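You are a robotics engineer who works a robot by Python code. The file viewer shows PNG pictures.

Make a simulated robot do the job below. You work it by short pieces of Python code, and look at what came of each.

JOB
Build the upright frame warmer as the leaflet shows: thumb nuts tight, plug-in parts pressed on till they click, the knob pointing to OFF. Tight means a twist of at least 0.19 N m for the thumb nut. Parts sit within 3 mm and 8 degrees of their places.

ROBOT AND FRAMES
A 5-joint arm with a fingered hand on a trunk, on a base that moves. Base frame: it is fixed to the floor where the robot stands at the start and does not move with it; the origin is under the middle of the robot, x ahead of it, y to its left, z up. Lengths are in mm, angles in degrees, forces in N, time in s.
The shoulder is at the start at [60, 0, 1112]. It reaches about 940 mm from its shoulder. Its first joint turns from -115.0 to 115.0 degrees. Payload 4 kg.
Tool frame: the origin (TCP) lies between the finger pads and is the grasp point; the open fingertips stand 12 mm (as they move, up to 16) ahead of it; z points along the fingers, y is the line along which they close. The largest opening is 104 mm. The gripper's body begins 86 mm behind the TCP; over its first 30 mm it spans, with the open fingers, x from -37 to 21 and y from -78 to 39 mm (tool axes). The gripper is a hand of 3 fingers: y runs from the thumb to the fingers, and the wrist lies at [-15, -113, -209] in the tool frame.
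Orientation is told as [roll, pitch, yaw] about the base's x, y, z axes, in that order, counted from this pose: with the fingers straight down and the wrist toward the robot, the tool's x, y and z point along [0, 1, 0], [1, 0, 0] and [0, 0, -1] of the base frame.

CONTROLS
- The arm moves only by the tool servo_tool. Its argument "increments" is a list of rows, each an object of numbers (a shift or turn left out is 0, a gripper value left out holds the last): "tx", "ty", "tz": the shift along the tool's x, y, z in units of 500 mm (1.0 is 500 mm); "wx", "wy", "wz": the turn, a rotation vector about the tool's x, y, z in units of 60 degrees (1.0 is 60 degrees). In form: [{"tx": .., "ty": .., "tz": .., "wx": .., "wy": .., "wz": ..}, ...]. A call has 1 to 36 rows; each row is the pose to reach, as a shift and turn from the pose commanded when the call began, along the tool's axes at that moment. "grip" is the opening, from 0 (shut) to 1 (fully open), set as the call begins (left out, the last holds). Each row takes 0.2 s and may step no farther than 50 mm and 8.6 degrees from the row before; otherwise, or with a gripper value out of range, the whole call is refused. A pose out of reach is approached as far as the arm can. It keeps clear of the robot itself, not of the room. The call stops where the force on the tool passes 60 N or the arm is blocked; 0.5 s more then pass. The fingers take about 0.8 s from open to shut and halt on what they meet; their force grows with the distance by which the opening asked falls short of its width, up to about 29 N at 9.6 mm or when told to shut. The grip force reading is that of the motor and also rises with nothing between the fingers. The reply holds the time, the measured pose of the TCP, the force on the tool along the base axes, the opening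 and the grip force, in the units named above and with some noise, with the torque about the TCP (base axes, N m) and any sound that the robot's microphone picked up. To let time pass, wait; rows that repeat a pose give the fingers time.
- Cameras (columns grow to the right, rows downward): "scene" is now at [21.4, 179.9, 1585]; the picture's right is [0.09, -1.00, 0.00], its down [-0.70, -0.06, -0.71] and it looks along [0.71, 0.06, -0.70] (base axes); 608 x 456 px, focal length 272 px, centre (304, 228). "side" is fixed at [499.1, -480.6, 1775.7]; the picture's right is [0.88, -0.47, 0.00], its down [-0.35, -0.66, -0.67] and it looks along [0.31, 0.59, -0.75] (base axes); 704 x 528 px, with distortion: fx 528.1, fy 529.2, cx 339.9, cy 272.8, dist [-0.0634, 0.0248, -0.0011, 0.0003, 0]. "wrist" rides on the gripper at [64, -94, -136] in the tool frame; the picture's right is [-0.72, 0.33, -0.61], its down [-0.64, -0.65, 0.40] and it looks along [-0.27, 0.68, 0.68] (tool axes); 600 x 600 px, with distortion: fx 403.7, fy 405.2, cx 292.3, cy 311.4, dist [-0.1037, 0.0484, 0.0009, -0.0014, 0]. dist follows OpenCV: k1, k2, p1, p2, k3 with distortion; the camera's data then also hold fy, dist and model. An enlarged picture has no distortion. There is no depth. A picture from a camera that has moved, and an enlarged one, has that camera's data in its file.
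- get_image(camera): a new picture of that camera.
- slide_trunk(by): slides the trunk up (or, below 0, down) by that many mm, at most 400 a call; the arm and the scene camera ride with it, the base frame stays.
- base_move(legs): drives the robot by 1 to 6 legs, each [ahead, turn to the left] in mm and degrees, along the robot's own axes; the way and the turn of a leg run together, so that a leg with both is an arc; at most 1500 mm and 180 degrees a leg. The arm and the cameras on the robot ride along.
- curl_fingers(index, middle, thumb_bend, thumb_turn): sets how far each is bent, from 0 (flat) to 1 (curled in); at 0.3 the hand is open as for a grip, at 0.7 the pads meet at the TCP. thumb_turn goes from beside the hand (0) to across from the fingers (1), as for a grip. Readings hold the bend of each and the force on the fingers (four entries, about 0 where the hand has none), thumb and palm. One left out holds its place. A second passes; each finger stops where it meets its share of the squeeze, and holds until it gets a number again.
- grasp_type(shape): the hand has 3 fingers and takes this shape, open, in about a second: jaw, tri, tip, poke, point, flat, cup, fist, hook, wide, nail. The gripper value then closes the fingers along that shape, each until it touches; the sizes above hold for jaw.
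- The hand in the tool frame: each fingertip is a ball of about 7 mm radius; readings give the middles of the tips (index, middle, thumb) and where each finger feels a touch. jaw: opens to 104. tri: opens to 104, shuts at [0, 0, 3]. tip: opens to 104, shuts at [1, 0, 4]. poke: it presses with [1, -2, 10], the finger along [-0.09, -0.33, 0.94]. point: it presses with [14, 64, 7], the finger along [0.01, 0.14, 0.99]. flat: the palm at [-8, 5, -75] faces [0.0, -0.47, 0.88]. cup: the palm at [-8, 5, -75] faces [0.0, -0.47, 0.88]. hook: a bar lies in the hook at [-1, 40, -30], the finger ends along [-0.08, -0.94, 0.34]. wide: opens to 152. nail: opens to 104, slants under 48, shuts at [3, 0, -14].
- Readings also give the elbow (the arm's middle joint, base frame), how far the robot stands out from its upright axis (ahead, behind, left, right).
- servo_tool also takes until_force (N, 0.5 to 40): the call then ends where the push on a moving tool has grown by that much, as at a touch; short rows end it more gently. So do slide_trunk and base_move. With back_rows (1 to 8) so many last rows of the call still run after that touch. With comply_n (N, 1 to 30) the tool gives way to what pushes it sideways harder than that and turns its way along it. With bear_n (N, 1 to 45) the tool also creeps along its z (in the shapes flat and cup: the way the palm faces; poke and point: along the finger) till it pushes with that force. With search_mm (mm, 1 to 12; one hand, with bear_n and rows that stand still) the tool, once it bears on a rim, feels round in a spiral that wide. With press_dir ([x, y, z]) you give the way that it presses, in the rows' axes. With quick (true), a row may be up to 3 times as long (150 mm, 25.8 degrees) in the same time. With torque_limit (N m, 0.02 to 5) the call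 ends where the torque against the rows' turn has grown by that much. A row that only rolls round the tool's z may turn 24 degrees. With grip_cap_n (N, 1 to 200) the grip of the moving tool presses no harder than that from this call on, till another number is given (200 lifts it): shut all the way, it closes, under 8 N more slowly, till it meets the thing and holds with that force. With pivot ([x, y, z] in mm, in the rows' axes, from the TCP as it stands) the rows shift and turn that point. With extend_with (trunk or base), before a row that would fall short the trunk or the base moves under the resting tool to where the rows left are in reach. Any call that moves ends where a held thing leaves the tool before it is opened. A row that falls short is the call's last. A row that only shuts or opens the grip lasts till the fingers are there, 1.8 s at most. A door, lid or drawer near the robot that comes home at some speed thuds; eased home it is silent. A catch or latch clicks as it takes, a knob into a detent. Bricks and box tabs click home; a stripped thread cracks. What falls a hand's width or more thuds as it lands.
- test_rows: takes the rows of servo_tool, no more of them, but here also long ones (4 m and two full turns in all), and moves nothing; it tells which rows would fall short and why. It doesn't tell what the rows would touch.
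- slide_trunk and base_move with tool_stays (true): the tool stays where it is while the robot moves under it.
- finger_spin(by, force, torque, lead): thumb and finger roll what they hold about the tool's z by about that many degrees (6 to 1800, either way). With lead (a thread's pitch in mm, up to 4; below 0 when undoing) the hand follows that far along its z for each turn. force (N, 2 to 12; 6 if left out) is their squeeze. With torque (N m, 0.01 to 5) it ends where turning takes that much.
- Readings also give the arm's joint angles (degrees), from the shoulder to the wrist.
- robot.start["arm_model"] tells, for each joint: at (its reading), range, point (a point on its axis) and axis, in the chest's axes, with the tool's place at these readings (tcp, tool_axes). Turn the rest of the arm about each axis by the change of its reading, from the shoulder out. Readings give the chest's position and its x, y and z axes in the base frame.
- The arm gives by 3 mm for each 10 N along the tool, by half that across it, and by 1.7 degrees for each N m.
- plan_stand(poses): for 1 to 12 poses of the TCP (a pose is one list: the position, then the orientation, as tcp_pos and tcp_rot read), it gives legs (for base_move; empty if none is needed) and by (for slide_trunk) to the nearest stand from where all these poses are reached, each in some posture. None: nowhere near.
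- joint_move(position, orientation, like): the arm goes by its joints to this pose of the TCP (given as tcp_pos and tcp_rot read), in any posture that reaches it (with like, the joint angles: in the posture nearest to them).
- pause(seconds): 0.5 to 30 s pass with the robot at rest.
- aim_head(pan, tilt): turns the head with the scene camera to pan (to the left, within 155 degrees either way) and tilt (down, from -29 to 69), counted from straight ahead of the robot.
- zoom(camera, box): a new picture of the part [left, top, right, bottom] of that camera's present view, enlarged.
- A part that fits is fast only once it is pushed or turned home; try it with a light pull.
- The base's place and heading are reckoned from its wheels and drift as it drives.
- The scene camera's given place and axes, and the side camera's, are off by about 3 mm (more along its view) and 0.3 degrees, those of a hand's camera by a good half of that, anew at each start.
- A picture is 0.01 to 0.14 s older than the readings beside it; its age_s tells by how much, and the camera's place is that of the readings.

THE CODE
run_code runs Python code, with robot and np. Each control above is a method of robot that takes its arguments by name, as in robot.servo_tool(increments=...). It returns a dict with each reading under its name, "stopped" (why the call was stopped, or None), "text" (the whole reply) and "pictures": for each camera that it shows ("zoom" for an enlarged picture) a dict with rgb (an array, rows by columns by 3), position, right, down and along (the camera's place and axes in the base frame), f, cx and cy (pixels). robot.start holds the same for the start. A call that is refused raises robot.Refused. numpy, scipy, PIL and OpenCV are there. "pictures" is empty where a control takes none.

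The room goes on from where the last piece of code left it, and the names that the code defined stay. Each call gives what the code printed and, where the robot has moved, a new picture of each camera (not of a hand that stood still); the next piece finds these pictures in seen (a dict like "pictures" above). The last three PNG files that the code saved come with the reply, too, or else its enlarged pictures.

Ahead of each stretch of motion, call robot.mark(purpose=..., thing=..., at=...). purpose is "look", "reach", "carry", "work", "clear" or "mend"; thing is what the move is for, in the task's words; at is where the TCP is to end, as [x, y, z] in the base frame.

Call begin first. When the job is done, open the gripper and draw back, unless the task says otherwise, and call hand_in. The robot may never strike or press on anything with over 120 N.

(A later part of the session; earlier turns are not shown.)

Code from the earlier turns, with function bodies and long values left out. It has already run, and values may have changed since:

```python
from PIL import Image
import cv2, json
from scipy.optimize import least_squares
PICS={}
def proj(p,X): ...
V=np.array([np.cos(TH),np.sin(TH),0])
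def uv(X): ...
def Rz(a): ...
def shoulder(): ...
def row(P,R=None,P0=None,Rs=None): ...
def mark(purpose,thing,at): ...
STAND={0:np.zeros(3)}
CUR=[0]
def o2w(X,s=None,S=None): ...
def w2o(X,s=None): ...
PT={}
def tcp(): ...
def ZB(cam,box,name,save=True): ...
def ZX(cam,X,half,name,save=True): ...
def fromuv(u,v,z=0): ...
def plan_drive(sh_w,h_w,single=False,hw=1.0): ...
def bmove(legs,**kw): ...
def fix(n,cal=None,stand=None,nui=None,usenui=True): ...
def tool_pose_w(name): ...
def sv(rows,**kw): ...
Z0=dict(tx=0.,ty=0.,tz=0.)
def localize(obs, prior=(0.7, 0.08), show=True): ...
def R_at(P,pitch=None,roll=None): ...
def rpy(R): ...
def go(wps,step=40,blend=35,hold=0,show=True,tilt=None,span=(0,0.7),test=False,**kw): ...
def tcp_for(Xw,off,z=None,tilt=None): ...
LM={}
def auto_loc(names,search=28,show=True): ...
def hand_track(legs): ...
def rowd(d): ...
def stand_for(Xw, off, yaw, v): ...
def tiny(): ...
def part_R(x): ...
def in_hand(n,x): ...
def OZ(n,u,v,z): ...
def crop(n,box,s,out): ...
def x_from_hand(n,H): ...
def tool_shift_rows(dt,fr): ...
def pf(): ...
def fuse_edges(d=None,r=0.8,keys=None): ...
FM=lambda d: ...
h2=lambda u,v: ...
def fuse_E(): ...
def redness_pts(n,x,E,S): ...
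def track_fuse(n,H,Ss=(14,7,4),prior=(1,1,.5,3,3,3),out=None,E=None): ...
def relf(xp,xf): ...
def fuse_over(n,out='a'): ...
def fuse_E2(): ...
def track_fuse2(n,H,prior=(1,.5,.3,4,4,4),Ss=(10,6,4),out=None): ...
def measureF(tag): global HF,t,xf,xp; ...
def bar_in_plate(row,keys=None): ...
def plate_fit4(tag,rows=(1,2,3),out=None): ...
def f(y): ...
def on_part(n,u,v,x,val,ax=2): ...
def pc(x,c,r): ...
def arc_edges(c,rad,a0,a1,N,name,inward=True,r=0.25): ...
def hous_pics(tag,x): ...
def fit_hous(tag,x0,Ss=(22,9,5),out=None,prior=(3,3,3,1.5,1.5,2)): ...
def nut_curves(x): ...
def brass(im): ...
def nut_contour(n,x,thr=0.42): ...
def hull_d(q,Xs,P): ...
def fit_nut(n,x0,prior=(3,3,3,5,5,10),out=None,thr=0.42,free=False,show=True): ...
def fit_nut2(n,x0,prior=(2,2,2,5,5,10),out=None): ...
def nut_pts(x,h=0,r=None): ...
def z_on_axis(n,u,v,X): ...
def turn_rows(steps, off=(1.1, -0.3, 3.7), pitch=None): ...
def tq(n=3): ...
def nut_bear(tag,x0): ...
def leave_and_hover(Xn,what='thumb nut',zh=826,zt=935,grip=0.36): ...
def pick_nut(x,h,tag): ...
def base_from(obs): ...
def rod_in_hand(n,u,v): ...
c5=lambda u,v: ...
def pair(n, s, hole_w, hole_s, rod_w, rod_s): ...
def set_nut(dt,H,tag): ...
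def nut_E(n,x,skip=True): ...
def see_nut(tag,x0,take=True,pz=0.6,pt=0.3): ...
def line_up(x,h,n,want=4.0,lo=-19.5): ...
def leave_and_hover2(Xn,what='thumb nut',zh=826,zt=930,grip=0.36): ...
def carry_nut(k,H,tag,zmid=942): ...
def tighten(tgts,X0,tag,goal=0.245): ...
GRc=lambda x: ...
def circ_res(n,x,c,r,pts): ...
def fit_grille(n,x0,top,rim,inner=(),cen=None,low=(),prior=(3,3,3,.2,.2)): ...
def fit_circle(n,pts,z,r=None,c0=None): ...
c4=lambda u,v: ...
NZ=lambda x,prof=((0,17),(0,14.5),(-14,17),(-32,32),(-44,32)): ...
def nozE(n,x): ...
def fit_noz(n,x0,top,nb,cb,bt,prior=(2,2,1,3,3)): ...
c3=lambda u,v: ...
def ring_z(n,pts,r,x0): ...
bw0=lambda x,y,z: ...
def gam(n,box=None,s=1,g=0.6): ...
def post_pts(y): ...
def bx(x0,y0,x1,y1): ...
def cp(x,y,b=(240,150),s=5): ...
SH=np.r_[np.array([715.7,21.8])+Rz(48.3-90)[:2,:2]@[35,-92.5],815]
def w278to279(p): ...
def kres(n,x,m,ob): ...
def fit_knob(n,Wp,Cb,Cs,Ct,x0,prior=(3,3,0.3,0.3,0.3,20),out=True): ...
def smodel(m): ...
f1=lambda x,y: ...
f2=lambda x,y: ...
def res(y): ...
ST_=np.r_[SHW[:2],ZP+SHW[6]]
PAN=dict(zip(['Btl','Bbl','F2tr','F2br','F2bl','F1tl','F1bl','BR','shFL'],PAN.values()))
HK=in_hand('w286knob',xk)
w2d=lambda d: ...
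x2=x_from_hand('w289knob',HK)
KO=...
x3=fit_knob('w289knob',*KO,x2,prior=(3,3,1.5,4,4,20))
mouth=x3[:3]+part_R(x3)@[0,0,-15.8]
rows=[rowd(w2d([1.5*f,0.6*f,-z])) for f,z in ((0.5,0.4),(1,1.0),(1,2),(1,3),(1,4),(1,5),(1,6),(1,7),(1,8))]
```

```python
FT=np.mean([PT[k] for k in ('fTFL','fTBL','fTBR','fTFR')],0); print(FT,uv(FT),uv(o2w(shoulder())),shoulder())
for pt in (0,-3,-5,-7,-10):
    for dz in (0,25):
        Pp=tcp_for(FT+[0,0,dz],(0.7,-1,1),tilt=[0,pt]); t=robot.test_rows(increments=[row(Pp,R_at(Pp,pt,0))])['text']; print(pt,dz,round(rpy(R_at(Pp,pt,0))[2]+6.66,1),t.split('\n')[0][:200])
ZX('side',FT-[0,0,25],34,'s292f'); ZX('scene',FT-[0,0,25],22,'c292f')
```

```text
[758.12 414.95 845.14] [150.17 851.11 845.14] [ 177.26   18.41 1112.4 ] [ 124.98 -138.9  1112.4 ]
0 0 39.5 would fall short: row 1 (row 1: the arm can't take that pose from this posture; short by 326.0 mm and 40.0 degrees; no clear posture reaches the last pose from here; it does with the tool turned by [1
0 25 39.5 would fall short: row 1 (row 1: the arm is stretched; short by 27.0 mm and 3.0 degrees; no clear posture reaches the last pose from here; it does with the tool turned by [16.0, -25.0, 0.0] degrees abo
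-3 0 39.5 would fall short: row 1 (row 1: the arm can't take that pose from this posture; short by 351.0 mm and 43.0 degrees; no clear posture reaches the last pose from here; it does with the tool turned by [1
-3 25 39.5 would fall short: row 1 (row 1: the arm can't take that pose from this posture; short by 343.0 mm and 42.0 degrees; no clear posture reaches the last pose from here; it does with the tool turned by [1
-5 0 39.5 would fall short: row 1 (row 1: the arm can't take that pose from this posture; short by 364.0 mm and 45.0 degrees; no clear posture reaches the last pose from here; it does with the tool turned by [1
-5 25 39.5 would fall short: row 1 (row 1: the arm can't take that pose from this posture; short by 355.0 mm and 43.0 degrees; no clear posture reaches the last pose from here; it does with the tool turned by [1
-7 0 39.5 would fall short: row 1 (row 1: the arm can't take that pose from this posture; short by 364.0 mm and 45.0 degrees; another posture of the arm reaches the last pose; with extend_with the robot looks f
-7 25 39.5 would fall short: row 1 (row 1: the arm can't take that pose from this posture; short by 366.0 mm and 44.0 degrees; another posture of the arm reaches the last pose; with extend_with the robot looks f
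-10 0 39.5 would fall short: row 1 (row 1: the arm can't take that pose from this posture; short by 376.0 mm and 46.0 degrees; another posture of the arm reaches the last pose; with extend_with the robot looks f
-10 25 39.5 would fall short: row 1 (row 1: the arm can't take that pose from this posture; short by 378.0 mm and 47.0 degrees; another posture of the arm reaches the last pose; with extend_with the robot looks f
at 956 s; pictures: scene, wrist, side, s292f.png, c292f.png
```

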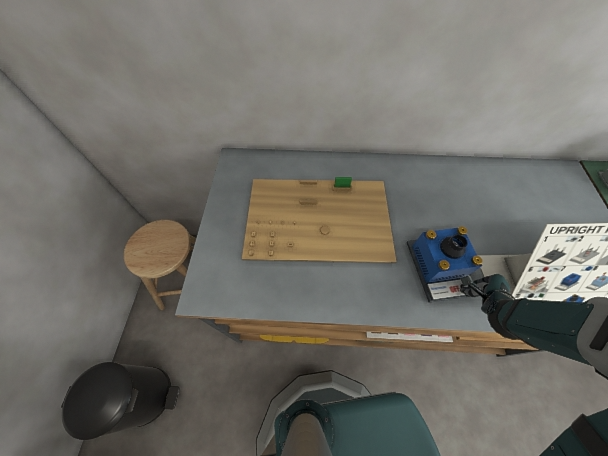

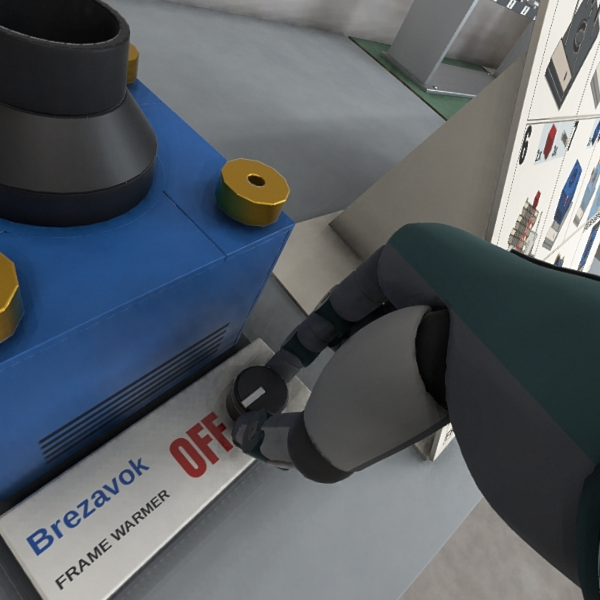

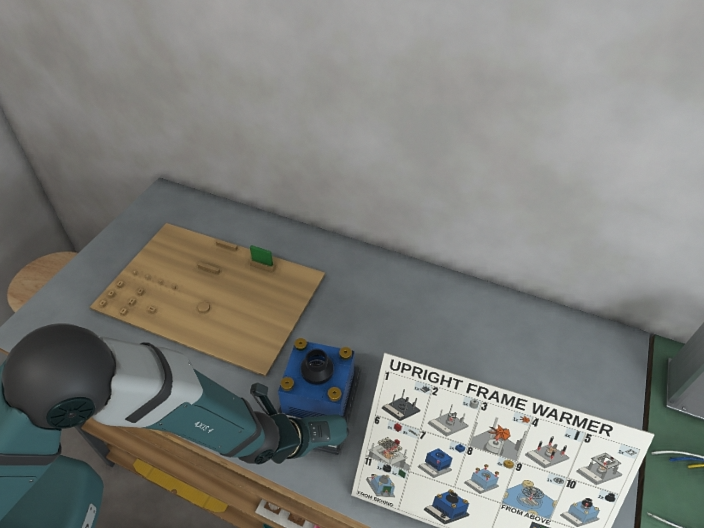

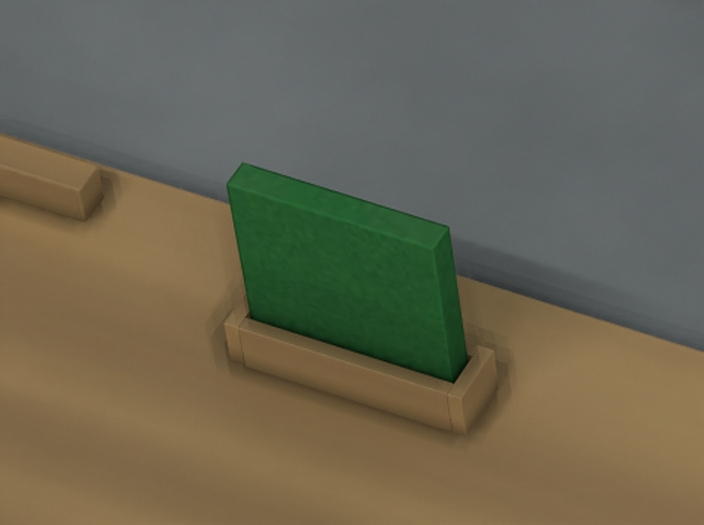

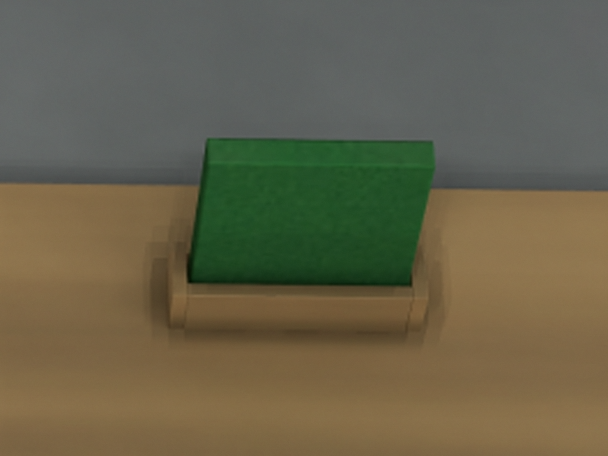

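```python
P0=tcp(); Pup=w2o(fromuv(488,468,958)); mark('clear','knob',Pup)
r=sv([Z0]*2+[rowd(w2d([-0.5,-1.5,6])),rowd(w2d([-2,-5,18]))],grip=0.31)
if not r.get('stopped'):
    r=go([w2o(fromuv(486,466,885)),Pup],tilt=[0,0],span=(0.35,1.0),grip=0.25)
sh=stand_for(FT,(0.7,-1,1),38.7,68); print(uv(sh))
lg=plan_drive(sh,-42.06+44,single=True); print(hand_track(lg))
ZX('side',SH+[0,0,0],34,'s293k'); ZX('scene',SH,22,'c293k')
```

```text
t=958.2 P=[ 677.13 -157.75  842.51] (read [678.6, -157.9, 843.0]) rot=[18.1, 0.0, -27.5] F=[-0.3, -0.1, -1.1] T=[-0.04, 0.0, -0.02] w=31.7 g=0.1 ff=[0.1, 0.0, 0.1, 0.0, 0.0, 0.0] tips=[[0.9, 24.2, 3.8], [-8.9, -4.1, -48.3], [0.0, -24.2, 3.3]] stopped=None
t=960.1 P=[ 672.12 -164.93  958.5 ] (read [671.5, -164.9, 957.6]) rot=[0.0, -0.3, -4.4] F=[0.2, 0.7, -0.3] T=[-0.01, 0.0, 0.0] w=27.7 g=0.0 ff=[0.1, 0.0, 0.1, 0.0, 0.0, 0.0] tips=[[0.5, 20.7, 4.1], [-8.9, -4.1, -48.3], [0.3, -20.3, 3.9]] stopped=None
   err [ 1.19 -1.16  0.5 ]
[165.97  68.     0.  ]
legs [[17.8, 47.05]] end heading -1.7 centre uv [132.67  18.1 ] max v 18.1
[[392. 536.]
 [284. 582.]
 [168. 604.]
 [ 49. 603.]]
at 960 s; pictures: scene, wrist, side, s293k.png, c293k.png
```

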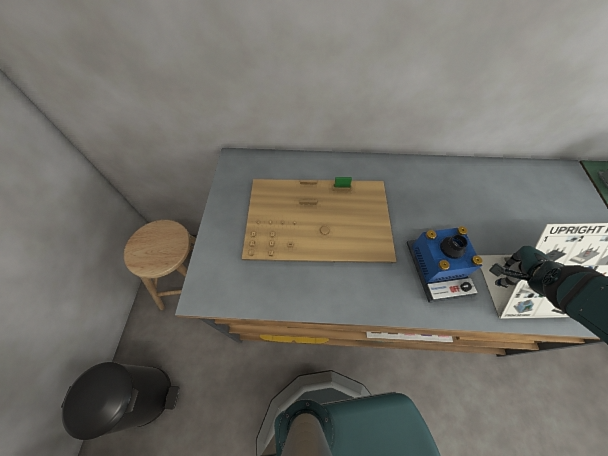

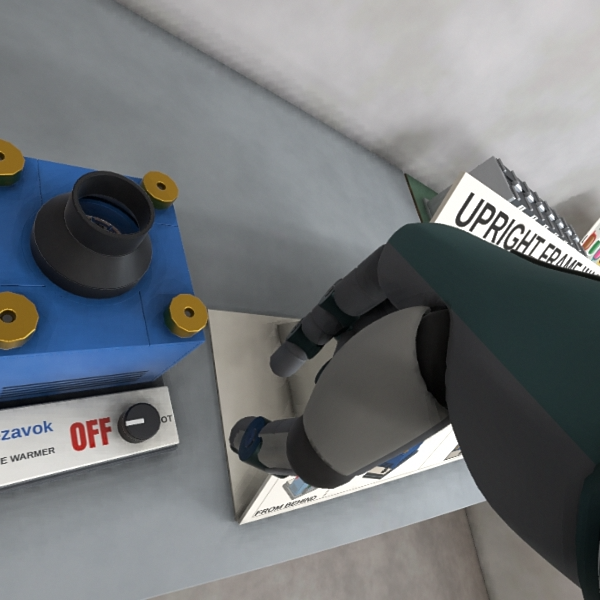

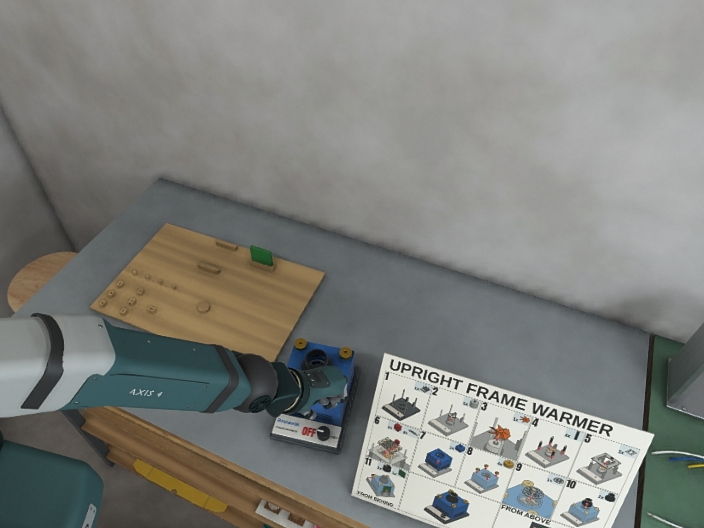

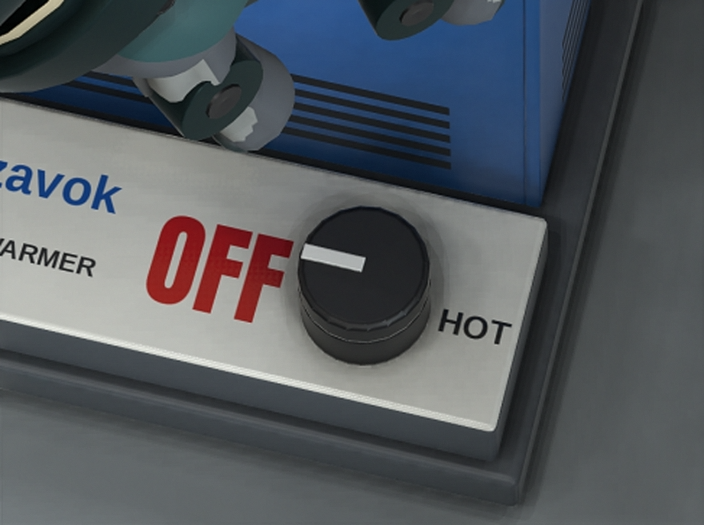

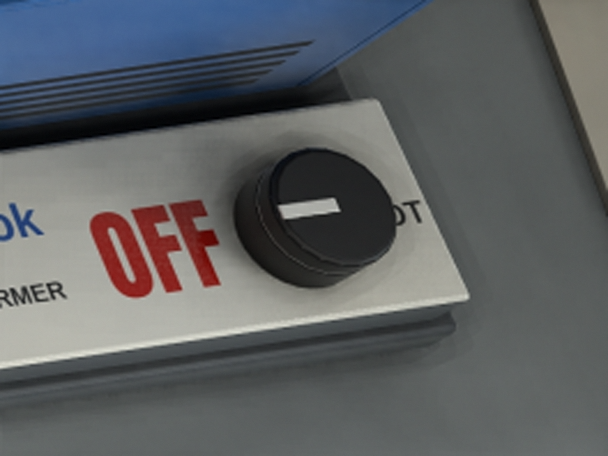

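```python
mark('reach','filter',tcp_for(FT,(0.7,-1,1),tilt=[0,0]))
r=bmove(lg)
ZX('wrist',FT-[0,0,20],51,'w294f'); ZX('side',o2w(tcp()),34,'s294h')
Pp=tcp_for(FT,(0.7,-1,1),tilt=[0,0]); print(rpy(R_at(Pp))[2]+STAND[CUR[0]][2],np.linalg.norm((Pp-shoulder())[:2]))
```

```text
t=963.0 P=[550.41 282.48 957.57] (read [551.2, 281.8, 958.4]) rot=[-0.1, -0.2, 43.2] F=[-0.6, -0.1, -0.2] T=[-0.02, -0.03, 0.04] w=27.7 g=0.0 ff=[0.0, 0.1, 0.1, 0.0, 0.0, 0.1] tips=[[0.5, 20.7, 4.1], [-8.9, -4.1, -48.3], [0.3, -20.3, 3.9]] stopped=None joint angles=[-44.4, 23.5, 0.0, 115.0, 0.0, 4.3, -0.2] robot x, y, heading=[103.0, -102.0, -1.4]
   shoulder uv [ 165.23   67.83 1113.09] heading -1.4153424884331074
38.64583665449865 784.4071311645366
at 963 s; pictures: scene, wrist, side, w294f.png, s294h.png
```

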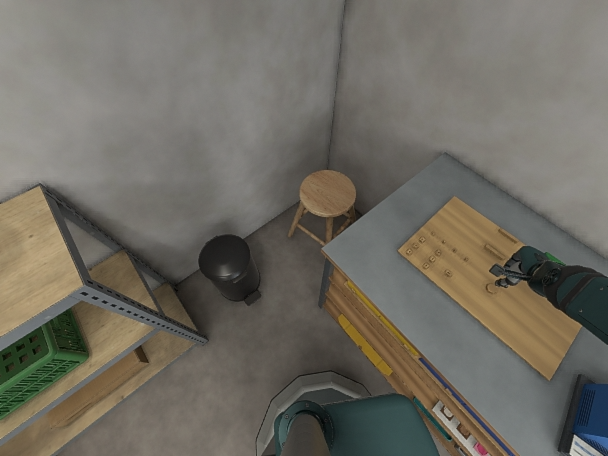

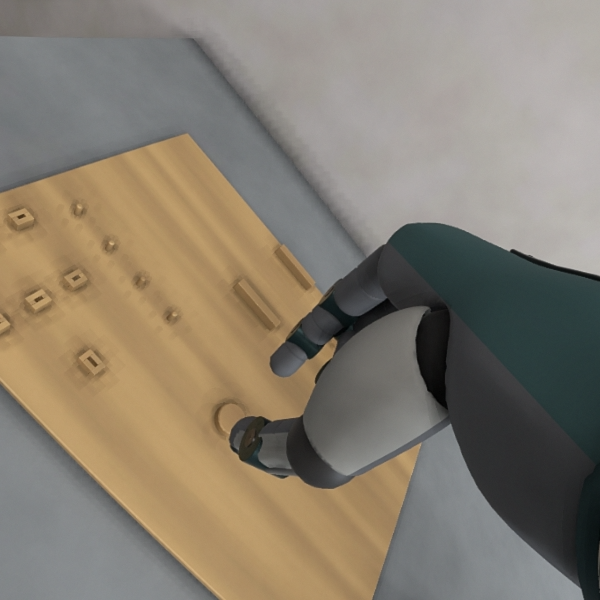

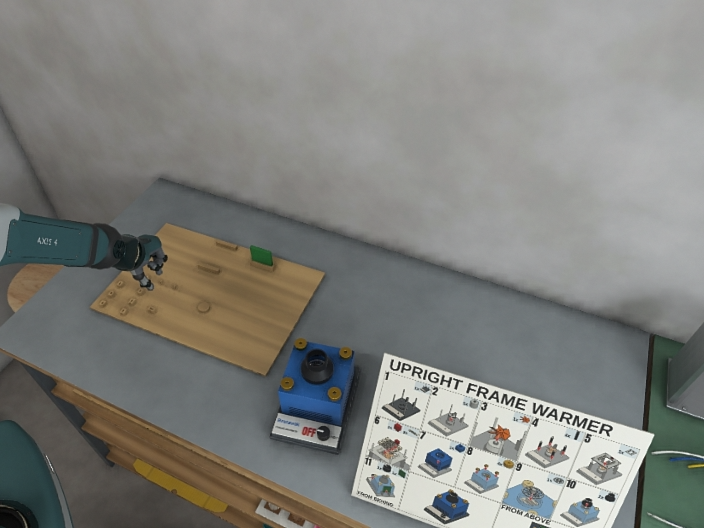

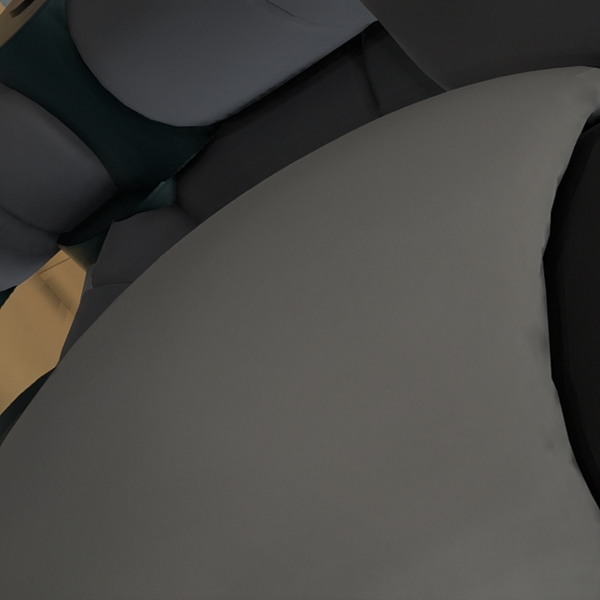

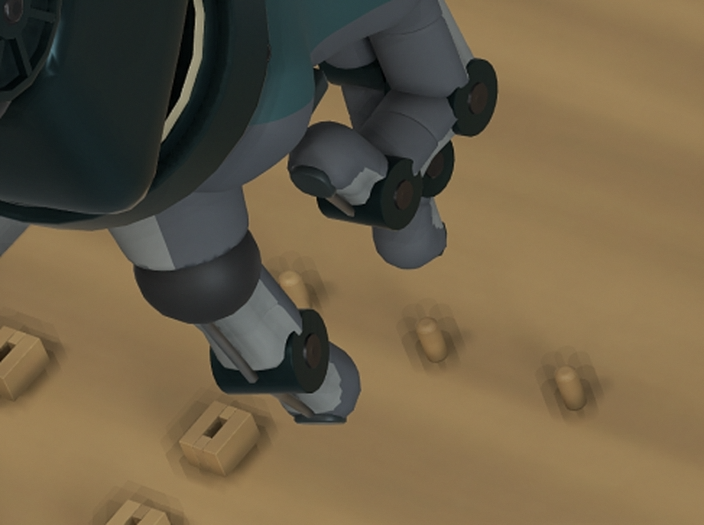

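```python
print(STAND[CUR[0]])
ZX('scene',LM['bFR']['X'],30,'L1_f'); ZX('scene',LM['bBL']['X'],30,'L2_f')
```

```text
[-42.27  64.86   6.66]
at 963 s; pictures: L1_f.png, L2_f.png
```

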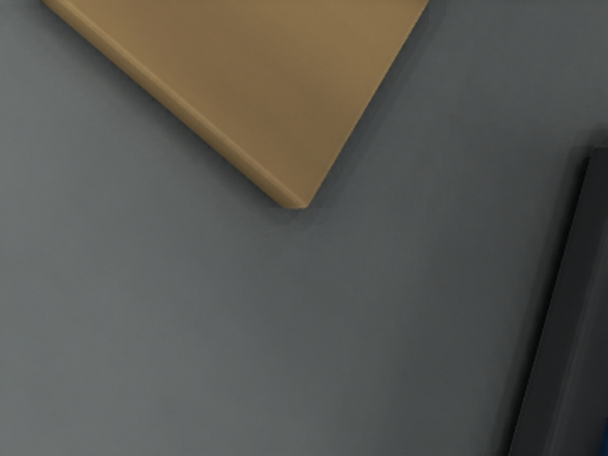

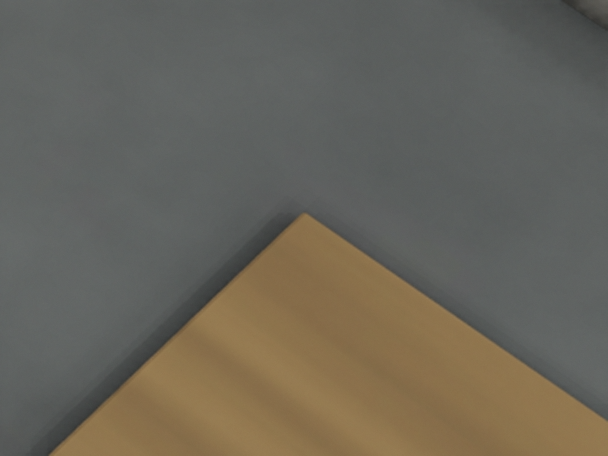

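```python
try:
    auto_loc(['L1_f','L2_f'],search=34)
except Exception as e: print('auto',e)
print(OZ('L1_f',305,205,786)-LM['bFR']['X'],OZ('L2_f',305,213,786)-LM['bBL']['X'])
Pp=tcp_for(FT+[0,0,24],(0.7,-1,0),tilt=[0,0]); print(rpy(R_at(Pp))[2]+STAND[CUR[0]][2],np.linalg.norm((Pp-shoulder())[:2]))
go([Pp+w2d(-V*30)+[0,0,28],Pp],test=True)
```

```text
stand [-41.02  63.93   6.5 ] n 2 res {'bFR': 0.7, 'bBL': 0.7}
   shoulder uv [ 165.27   68.16 1113.09] heading 5.08
[0.12 1.13 0.  ] [ 1.04  0.19 -0.  ]
38.64851874542831 784.0806359738497
9 every row is in reach
fingertips at the last pose, as now bent (base frame): [[833.0, 338.0, 866.0], [818.0, 317.0, 918.0], [799.0, 316.0, 867.0]]
at 963 s; pictures: scene, wrist, side
```

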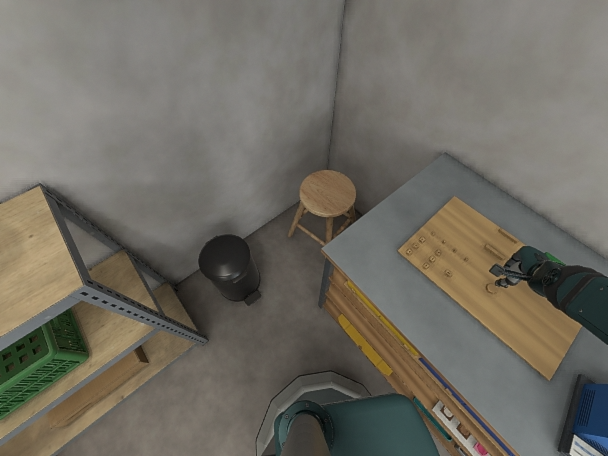

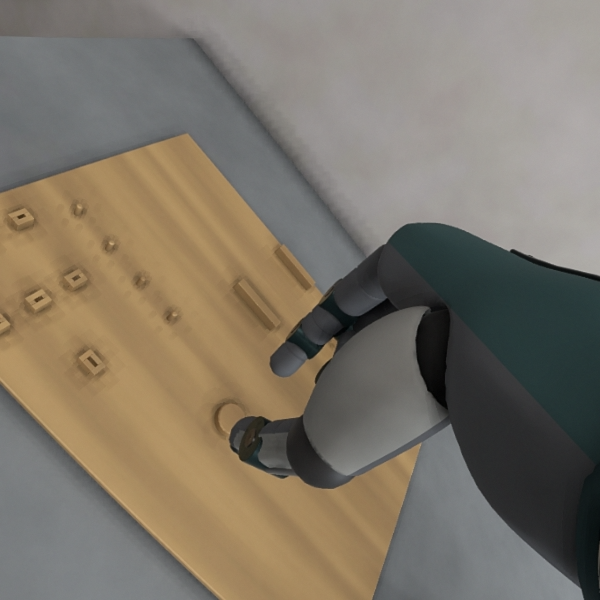

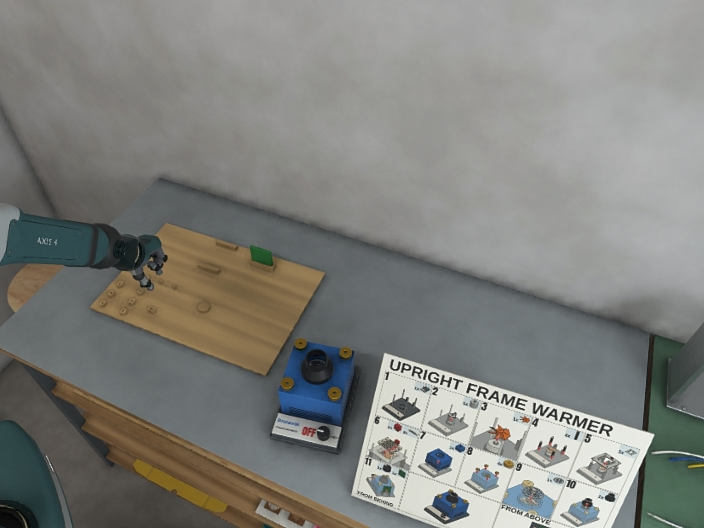

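```python
r=go([Pp+w2d(-V*30)+[0,0,28],Pp],hold=2)
ZX('wrist',FT-[0,0,22],75,'w295f'); ZX('side',FT-[0,0,5],34,'s295f')
```

```text
t=965.4 P=[816.48 326.41 872.  ] (read [815.4, 326.9, 871.1]) rot=[-0.2, 0.1, 32.2] F=[0.6, 0.1, -0.1] T=[-0.04, 0.0, -0.01] w=27.7 g=0.1 ff=[0.1, 0.1, 0.0, 0.1, 0.1, 0.0] tips=[[0.5, 20.7, 4.1], [-8.9, -4.1, -48.3], [0.3, -20.3, 3.9]] stopped=None
   >> mean force: [0.17, 0.09, -0.32]
   err [ 0.3  -1.04  2.87]
at 965 s; pictures: scene, wrist, side, w295f.png, s295f.png
```

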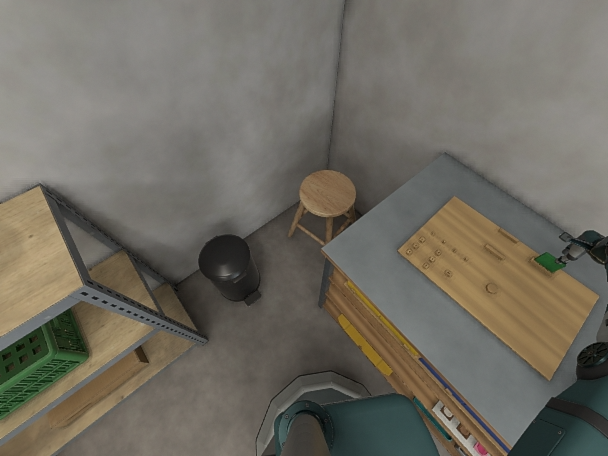

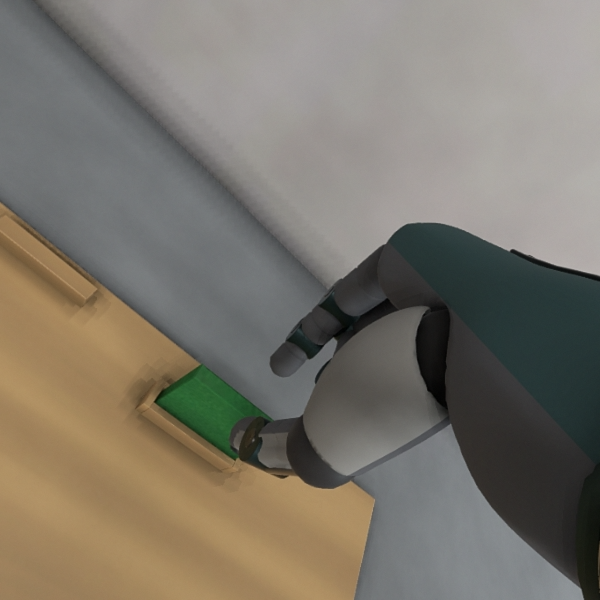

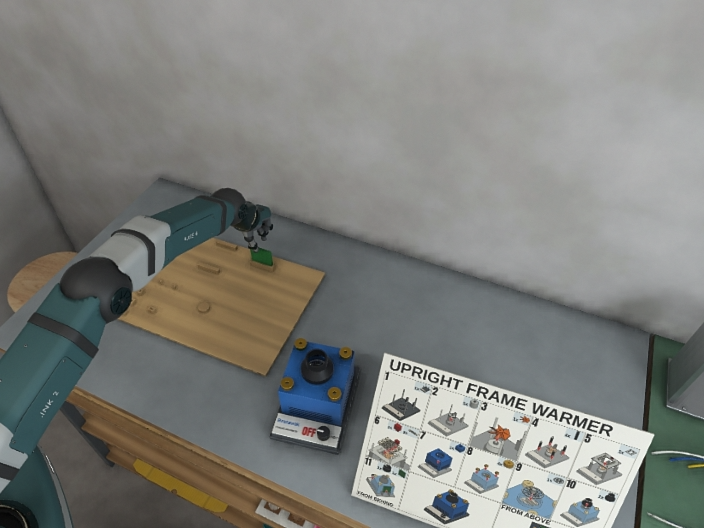

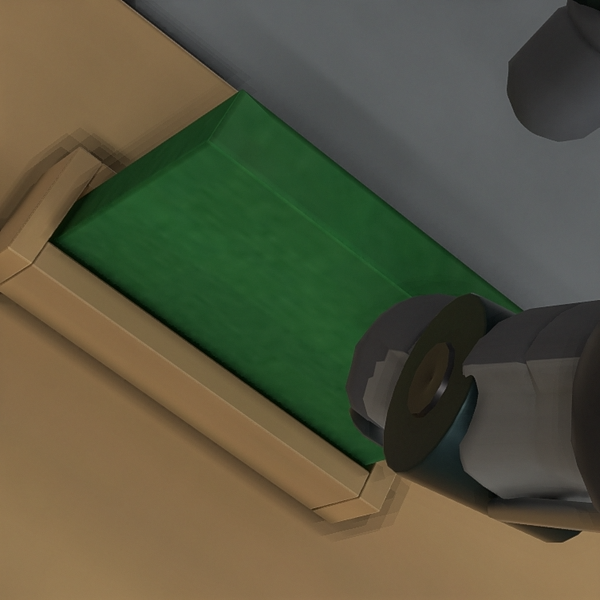

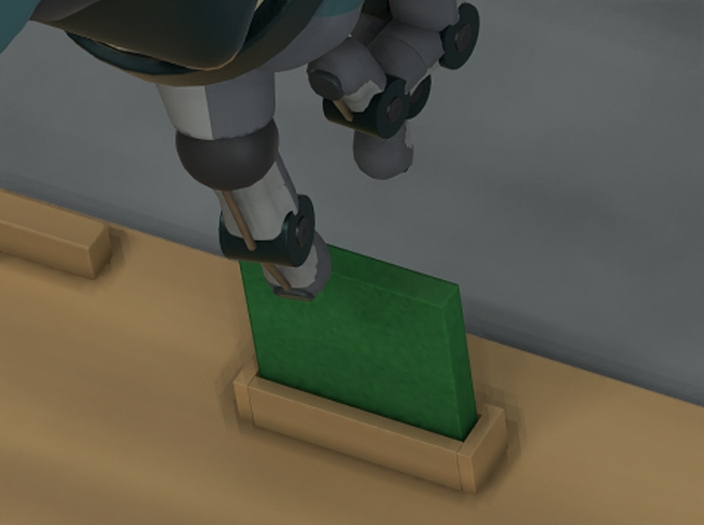

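```python
n='w295f'; P,R=tool_pose_w(n); print(P,rpy(R))
for z in (844.1,845.1,846.1):
    A=OZ(n,208,140,z); B=OZ(n,241,91,z); C=OZ(n,520,308,z); D=OZ(n,405,294,z)
    e=(C-B)/np.linalg.norm(C-B); nrm=np.array([-e[1],e[0],0]); 
    print(z,'TFL',((A-P)@R).round(2),'TBL',((B-P)@R).round(2),'thick',((B-A)@nrm).round(2),((C-D)@nrm).round(2),'bearing',np.degrees(np.arctan2(nrm[1],nrm[0])).round(2),'vs PT',(A-PT['fTFL']).round(1))
S2={'TFL':(227,185),'TBL':(244,162),'TBR':(449,227),'TFR':(434,251)}
X={k:OZ('s292f',*S2[k],845.1) for k in S2}; print({k:uv(v).round(2) for k,v in X.items()})
for z in (796,797,798,799):
    print(z,uv(OZ('s292f',251,319,z)).round(1),uv(OZ('s292f',453,382,z)).round(1),uv(OZ(n,52,241,z)).round(1),uv(OZ(n,208,140,845.1)).round(1))
ZB('wrist',[130,350,230,450],'w295g'); gam('w295g',(0,0,600,600),1,0.6)
```

```text
[759.76 414.03 872.  ] [-0.28  0.06 38.86]
844.1 TFL [27.93 -3.62 27.77] TBL [27.8   4.2  27.77] thick 7.82 8.25 bearing 38.94 vs PT [ 1.9 -0.7 -1. ]
845.1 TFL [28.15 -4.17 26.77] TBL [28.02  3.6  26.76] thick 7.77 8.2 bearing 38.94 vs PT [ 1.4 -0.9 -0. ]
846.1 TFL [28.37 -4.72 25.77] TBL [28.24  3.   25.76] thick 7.72 8.15 bearing 38.94 vs PT [ 0.8 -1.   1. ]
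{'TFL': array([121.1 , 843.76, 845.1 ]), 'TBL': array([121.01, 852.15, 845.1 ]), 'TBR': array([176.69, 852.12, 845.1 ]), 'TFR': array([177.15, 843.72, 845.1 ])}
796 [119.7 845.4 796. ] [175.5 846.2 796. ] [124.2 848.1 796. ] [123.9 847.5 845.1]
797 [120.3 844.6 797. ] [176.  845.4 797. ] [124.  847.7 797. ] [123.9 847.5 845.1]
798 [120.9 843.8 798. ] [176.5 844.6 798. ] [123.9 847.2 798. ] [123.9 847.5 845.1]
799 [121.4 843.1 799. ] [177.1 843.8 799. ] [123.7 846.8 799. ] [123.9 847.5 845.1]
at 965 s; pictures: w295g.png
```

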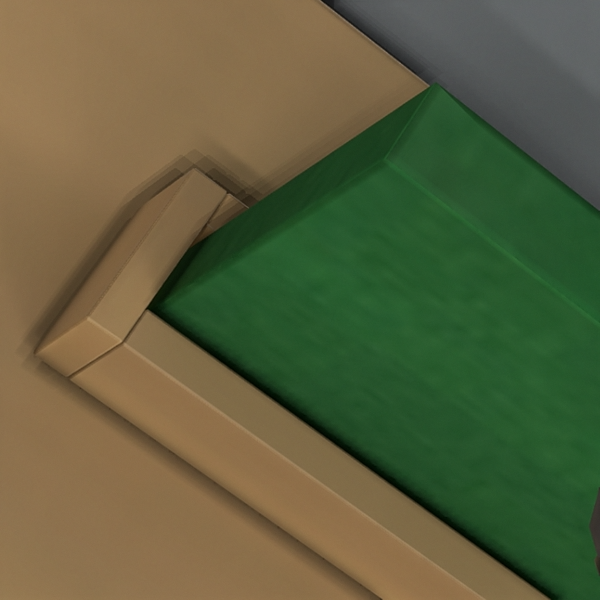

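```python
r=sv(tool_shift_rows([-0.5,0.6,24.0],[0.35,0.7,0.92,1.0]),grip=0.17)
ZB('wrist',[170,320,300,450],'w296f'); ZX('side',FT-[0,0,5],34,'s296f')
```

```text
t=966.6 P=[816.79 326.36 844.8 ] (read [816.7, 327.4, 846.5]) rot=[-0.2, 0.1, 32.2] F=[-0.6, -0.5, -0.7] T=[-0.01, 0.01, 0.0] w=14.8 g=0.0 ff=[0.1, 0.1, 0.0, 0.1, 0.1, 0.0] tips=[[0.5, 15.8, 3.3], [-8.6, -3.8, -46.7], [-0.2, -15.9, 2.9]] stopped=None
at 967 s; pictures: scene, wrist, side, w296f.png, s296f.png
```

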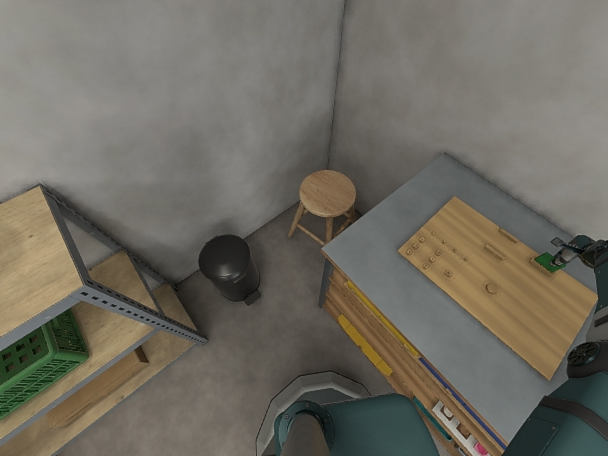

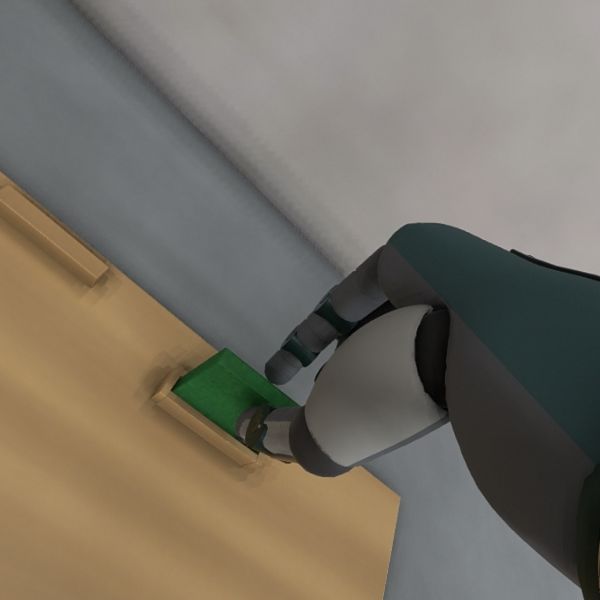

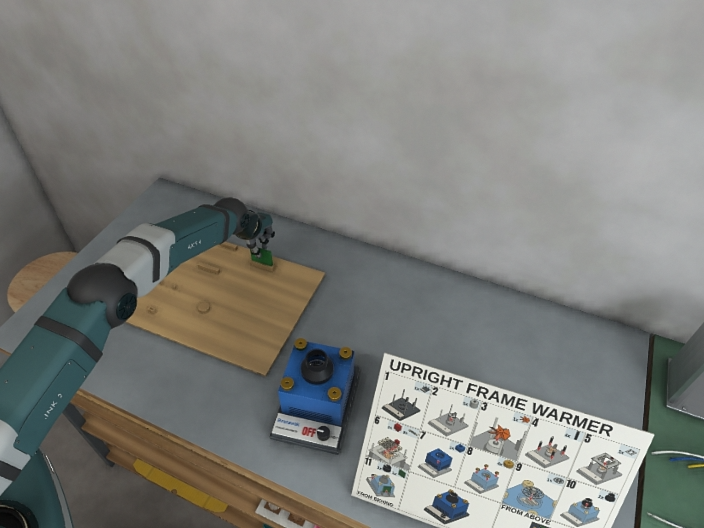

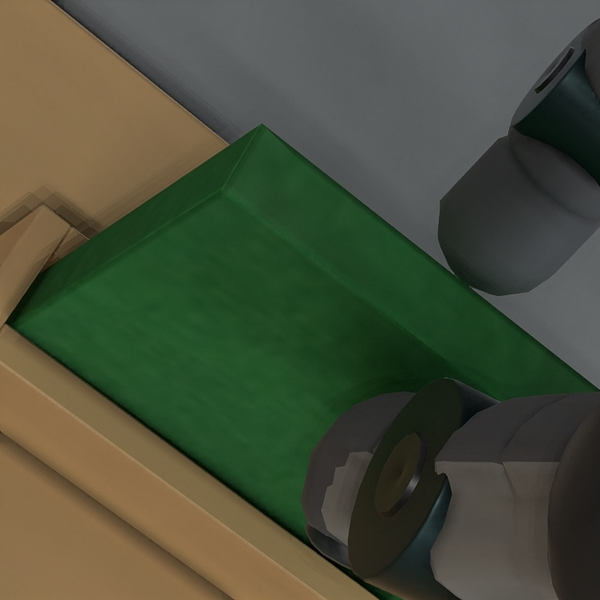

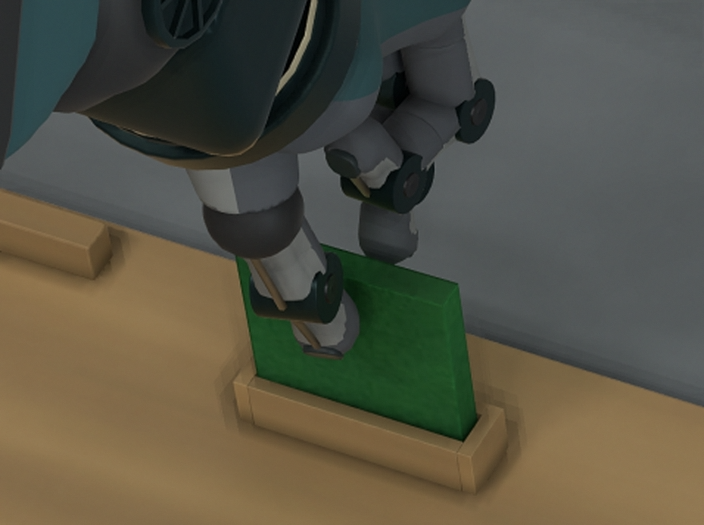

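```python
n='w296f'; P,R=tool_pose_w(n); print(P,rpy(R))
for z in (843.1,844.1,845.1,846.1):
    A=OZ(n,222,190,z); B=OZ(n,262,124,z); C=OZ(n,600,392,z)
    e=(C-B)/np.linalg.norm(C-B); nrm=np.array([-e[1],e[0],0]); c=(A+B)/2+e*28
    # the side camera: offset of the middle of the two tips from the filter's top centre
    q=fix('s296f'); tip=P+R@np.array([0.3,-0.8,5.0]); 
    print(z,'top centre in hand',((c-P)@R).round(2),'thick',((B-A)@nrm).round(2),'bearing',np.degrees(np.arctan2(nrm[1],nrm[0])).round(2),'side px tips-top',(proj(q,tip)-proj(q,c)).round(1))
crop('s296f',(220,190,480,390),3,'kc')
```

```text
[760.08 414.01 844.8 ] [-0.32  0.03 38.85]
843.1 top centre in hand [ 0.74 -1.73  1.7 ] thick 8.21 bearing 39.66 side px tips-top [5.1 7.6]
844.1 top centre in hand [ 1.  -2.4  0.7] thick 8.15 bearing 39.66 side px tips-top [7.9 9. ]
845.1 top centre in hand [ 1.25 -3.07 -0.3 ] thick 8.09 bearing 39.66 side px tips-top [10.7 10.4]
846.1 top centre in hand [ 1.5  -3.74 -1.3 ] thick 8.03 bearing 39.66 side px tips-top [13.4 11.8]
at 967 s; pictures: kc.png
```

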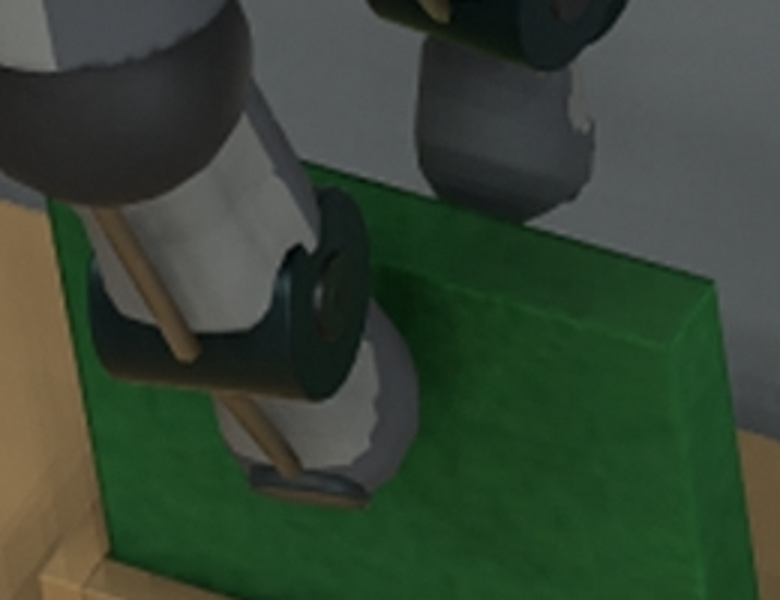

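```python
r=sv([Z0]*5,grip=0,grip_cap_n=11)
Rb=Rz(48.3-90); CCW=np.array([715.7,21.8,0.])
bw=lambda x,y,z: CCW+Rb@np.array([x,y,z],float)
print(uv(bw(0,100,935)))
if r['grip_force']>4:
    mark('carry','filter',w2o(bw(0,84,884)))
    r=sv([rowd(np.array([0,0,z])) for z in (3,8,15,24)])
ZB('wrist',[150,320,310,480],'w297f'); ZX('side',o2w(tcp())-[0,0,28],34,'s297f')
```

```text
t=968.4 P=[816.92 326.03 844.93] (read [816.9, 327.0, 846.6]) rot=[-0.2, 0.1, 32.2] F=[0.8, 0.2, -0.4] T=[0.0, 0.01, -0.01] w=2.2 g=11.2 ff=[10.9, 0.0, 0.0, 0.0, 10.9, 0.1] tips=[[2.6, 7.9, 3.7], [-10.0, -3.7, -56.4], [0.8, -9.9, 3.4]] stopped=None
   >> mean force: [0.04, -0.21, 0.07]
   >> touch: [[2.4, 3.9, 3.9], -, [0.4, -3.6, 2.5]]
[413.8  670.78 935.  ]
t=969.8 P=[818.29 327.21 868.4 ] (read [818.8, 327.1, 868.6]) rot=[-0.2, 0.1, 32.2] F=[-0.4, -0.1, 0.1] T=[-0.01, -0.01, 0.02] w=2.1 g=11.4 ff=[11.0, 0.1, 0.0, 0.0, 11.0, 0.0] tips=[[2.6, 7.9, 3.7], [-9.1, -2.5, -57.8], [0.1, -9.3, 3.3]] stopped=None
   >> touch: [[2.5, 3.9, 4.1], -, [0.8, -3.9, 2.4]]
at 970 s; pictures: scene, wrist, side, w297f.png, s297f.png
```

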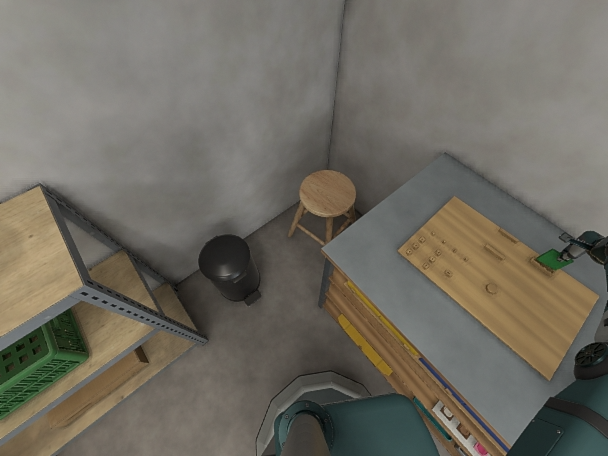

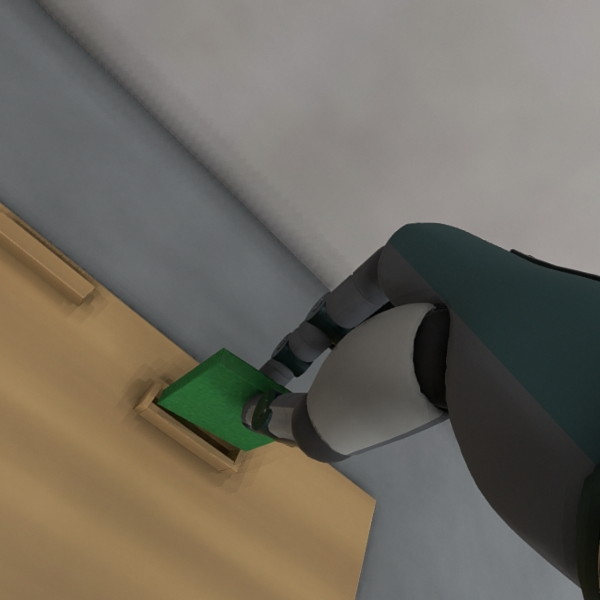

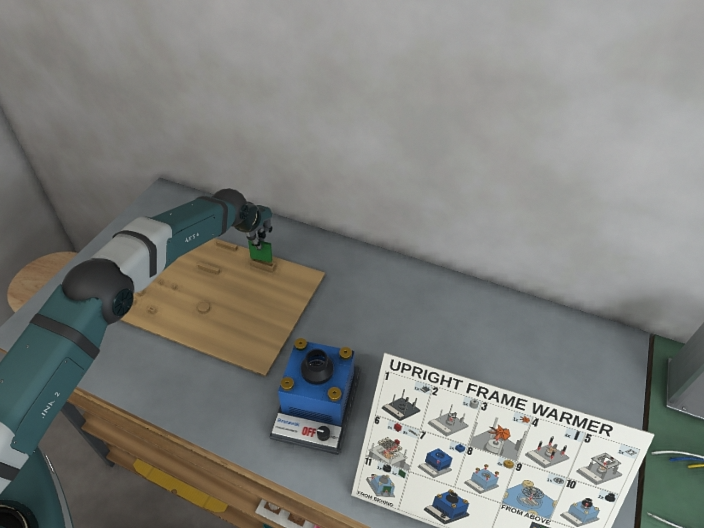

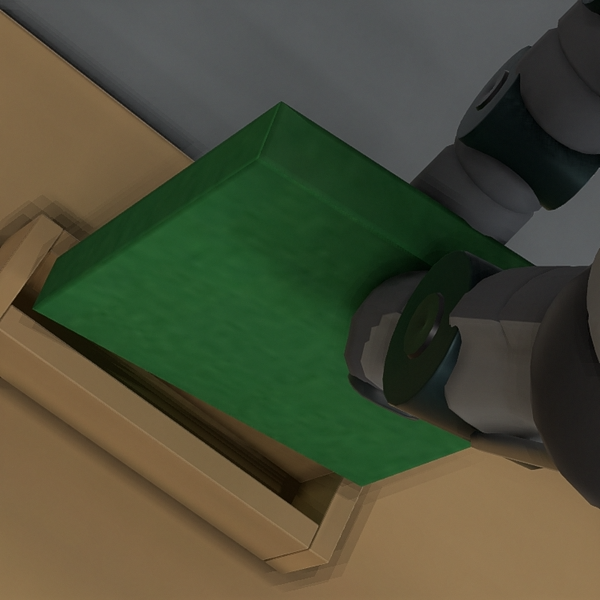

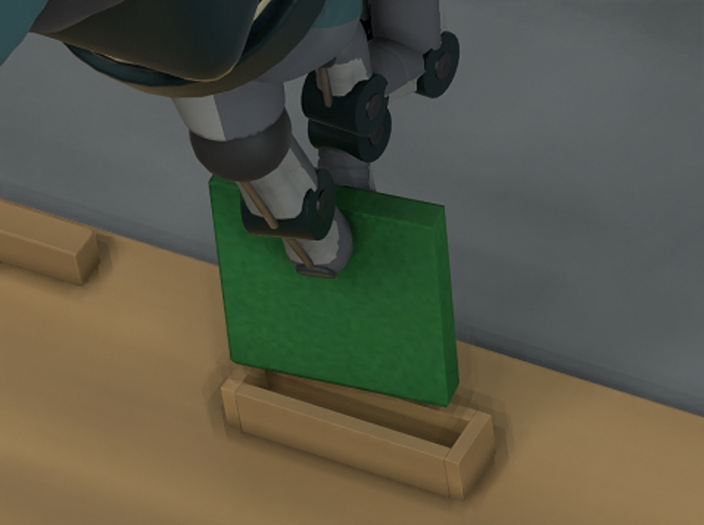

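```python
def fmodel(w,t,h): return {a+b+c:((-w/2 if c=='L' else w/2),(-t/2 if b=='F' else t/2),(0 if a=='T' else -h)) for a in 'TB' for b in 'FB' for c in 'LR'}
Wo={'TFL':(260,153),'TBL':(282,102),'BFL':(32,308),'BBL':(57,258),'BFR':(362,487)}
So={'TFL':(209,190),'TBL':(214,176),'TBR':(444,206),'TFR':(432,228),'BFR':(447,407),'BBR':(459,386),'BFL':(231,361)}
def res(y):
    x=y[:6]; M=fmodel(*y[6:9]); R=part_R(x)
    return np.r_[np.concatenate([proj(fix('w297f'),x[:3]+R@np.array(M[k]))-Wo[k] for k in Wo]),np.concatenate([proj(fix('s297f'),x[:3]+R@np.array(M[k]))-So[k]+y[9:11] for k in So])]
s=least_squares(res,np.r_[FT+[0,0,23],0,0,46,56,8,59.5,0,0],loss='soft_l1',f_scale=1.5); print(s.x.round(2),s.fun.round(1))
xf=s.x[:6].copy(); HF=in_hand('w297f',xf); print(HF[0].round(2),HF[1].round(3),rpy(tool_pose_w('w297f')[1]))
```

```text
[759.3  416.12 869.69  -3.31   0.81  46.68  55.79   7.66  57.82 -11.08  11.48] [ -0.1   2.   -0.3  -1.8   0.5  -0.2  -0.9   1.1   1.   -1.1  -0.5  -6.4   6.7 -13.   -0.9   2.5  -0.2   1.5   0.5   0.1  -0.5   0.1   0.    0.4]
[ 2.2 -1.  -1.3] [[-0.99  0.14 -0.01]
 [ 0.14  0.99  0.06]
 [ 0.02  0.06 -1.  ]] [-0.4   0.09 38.89]
at 970 s; pictures: none, as the robot has not moved
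```

```python
ZB('wrist',[150,335,240,425],'w298a',False); ZB('wrist',[215,385,305,475],'w298b',False)
for n in ('w298a','w298b'):
    im=PICS[n]['rgb'].astype(float); g=np.clip((im/255)**0.6*1.25,0,1)*255; Image.fromarray(cv2.resize(g.astype(np.uint8),None,fx=1.5,fy=1.5,interpolation=cv2.INTER_CUBIC)).save(n+'_g.png')
crop('s297f',(195,160,475,420),3,'kc')
```

```text
at 970 s; pictures: w298a_g.png, w298b_g.png, kc.png
```

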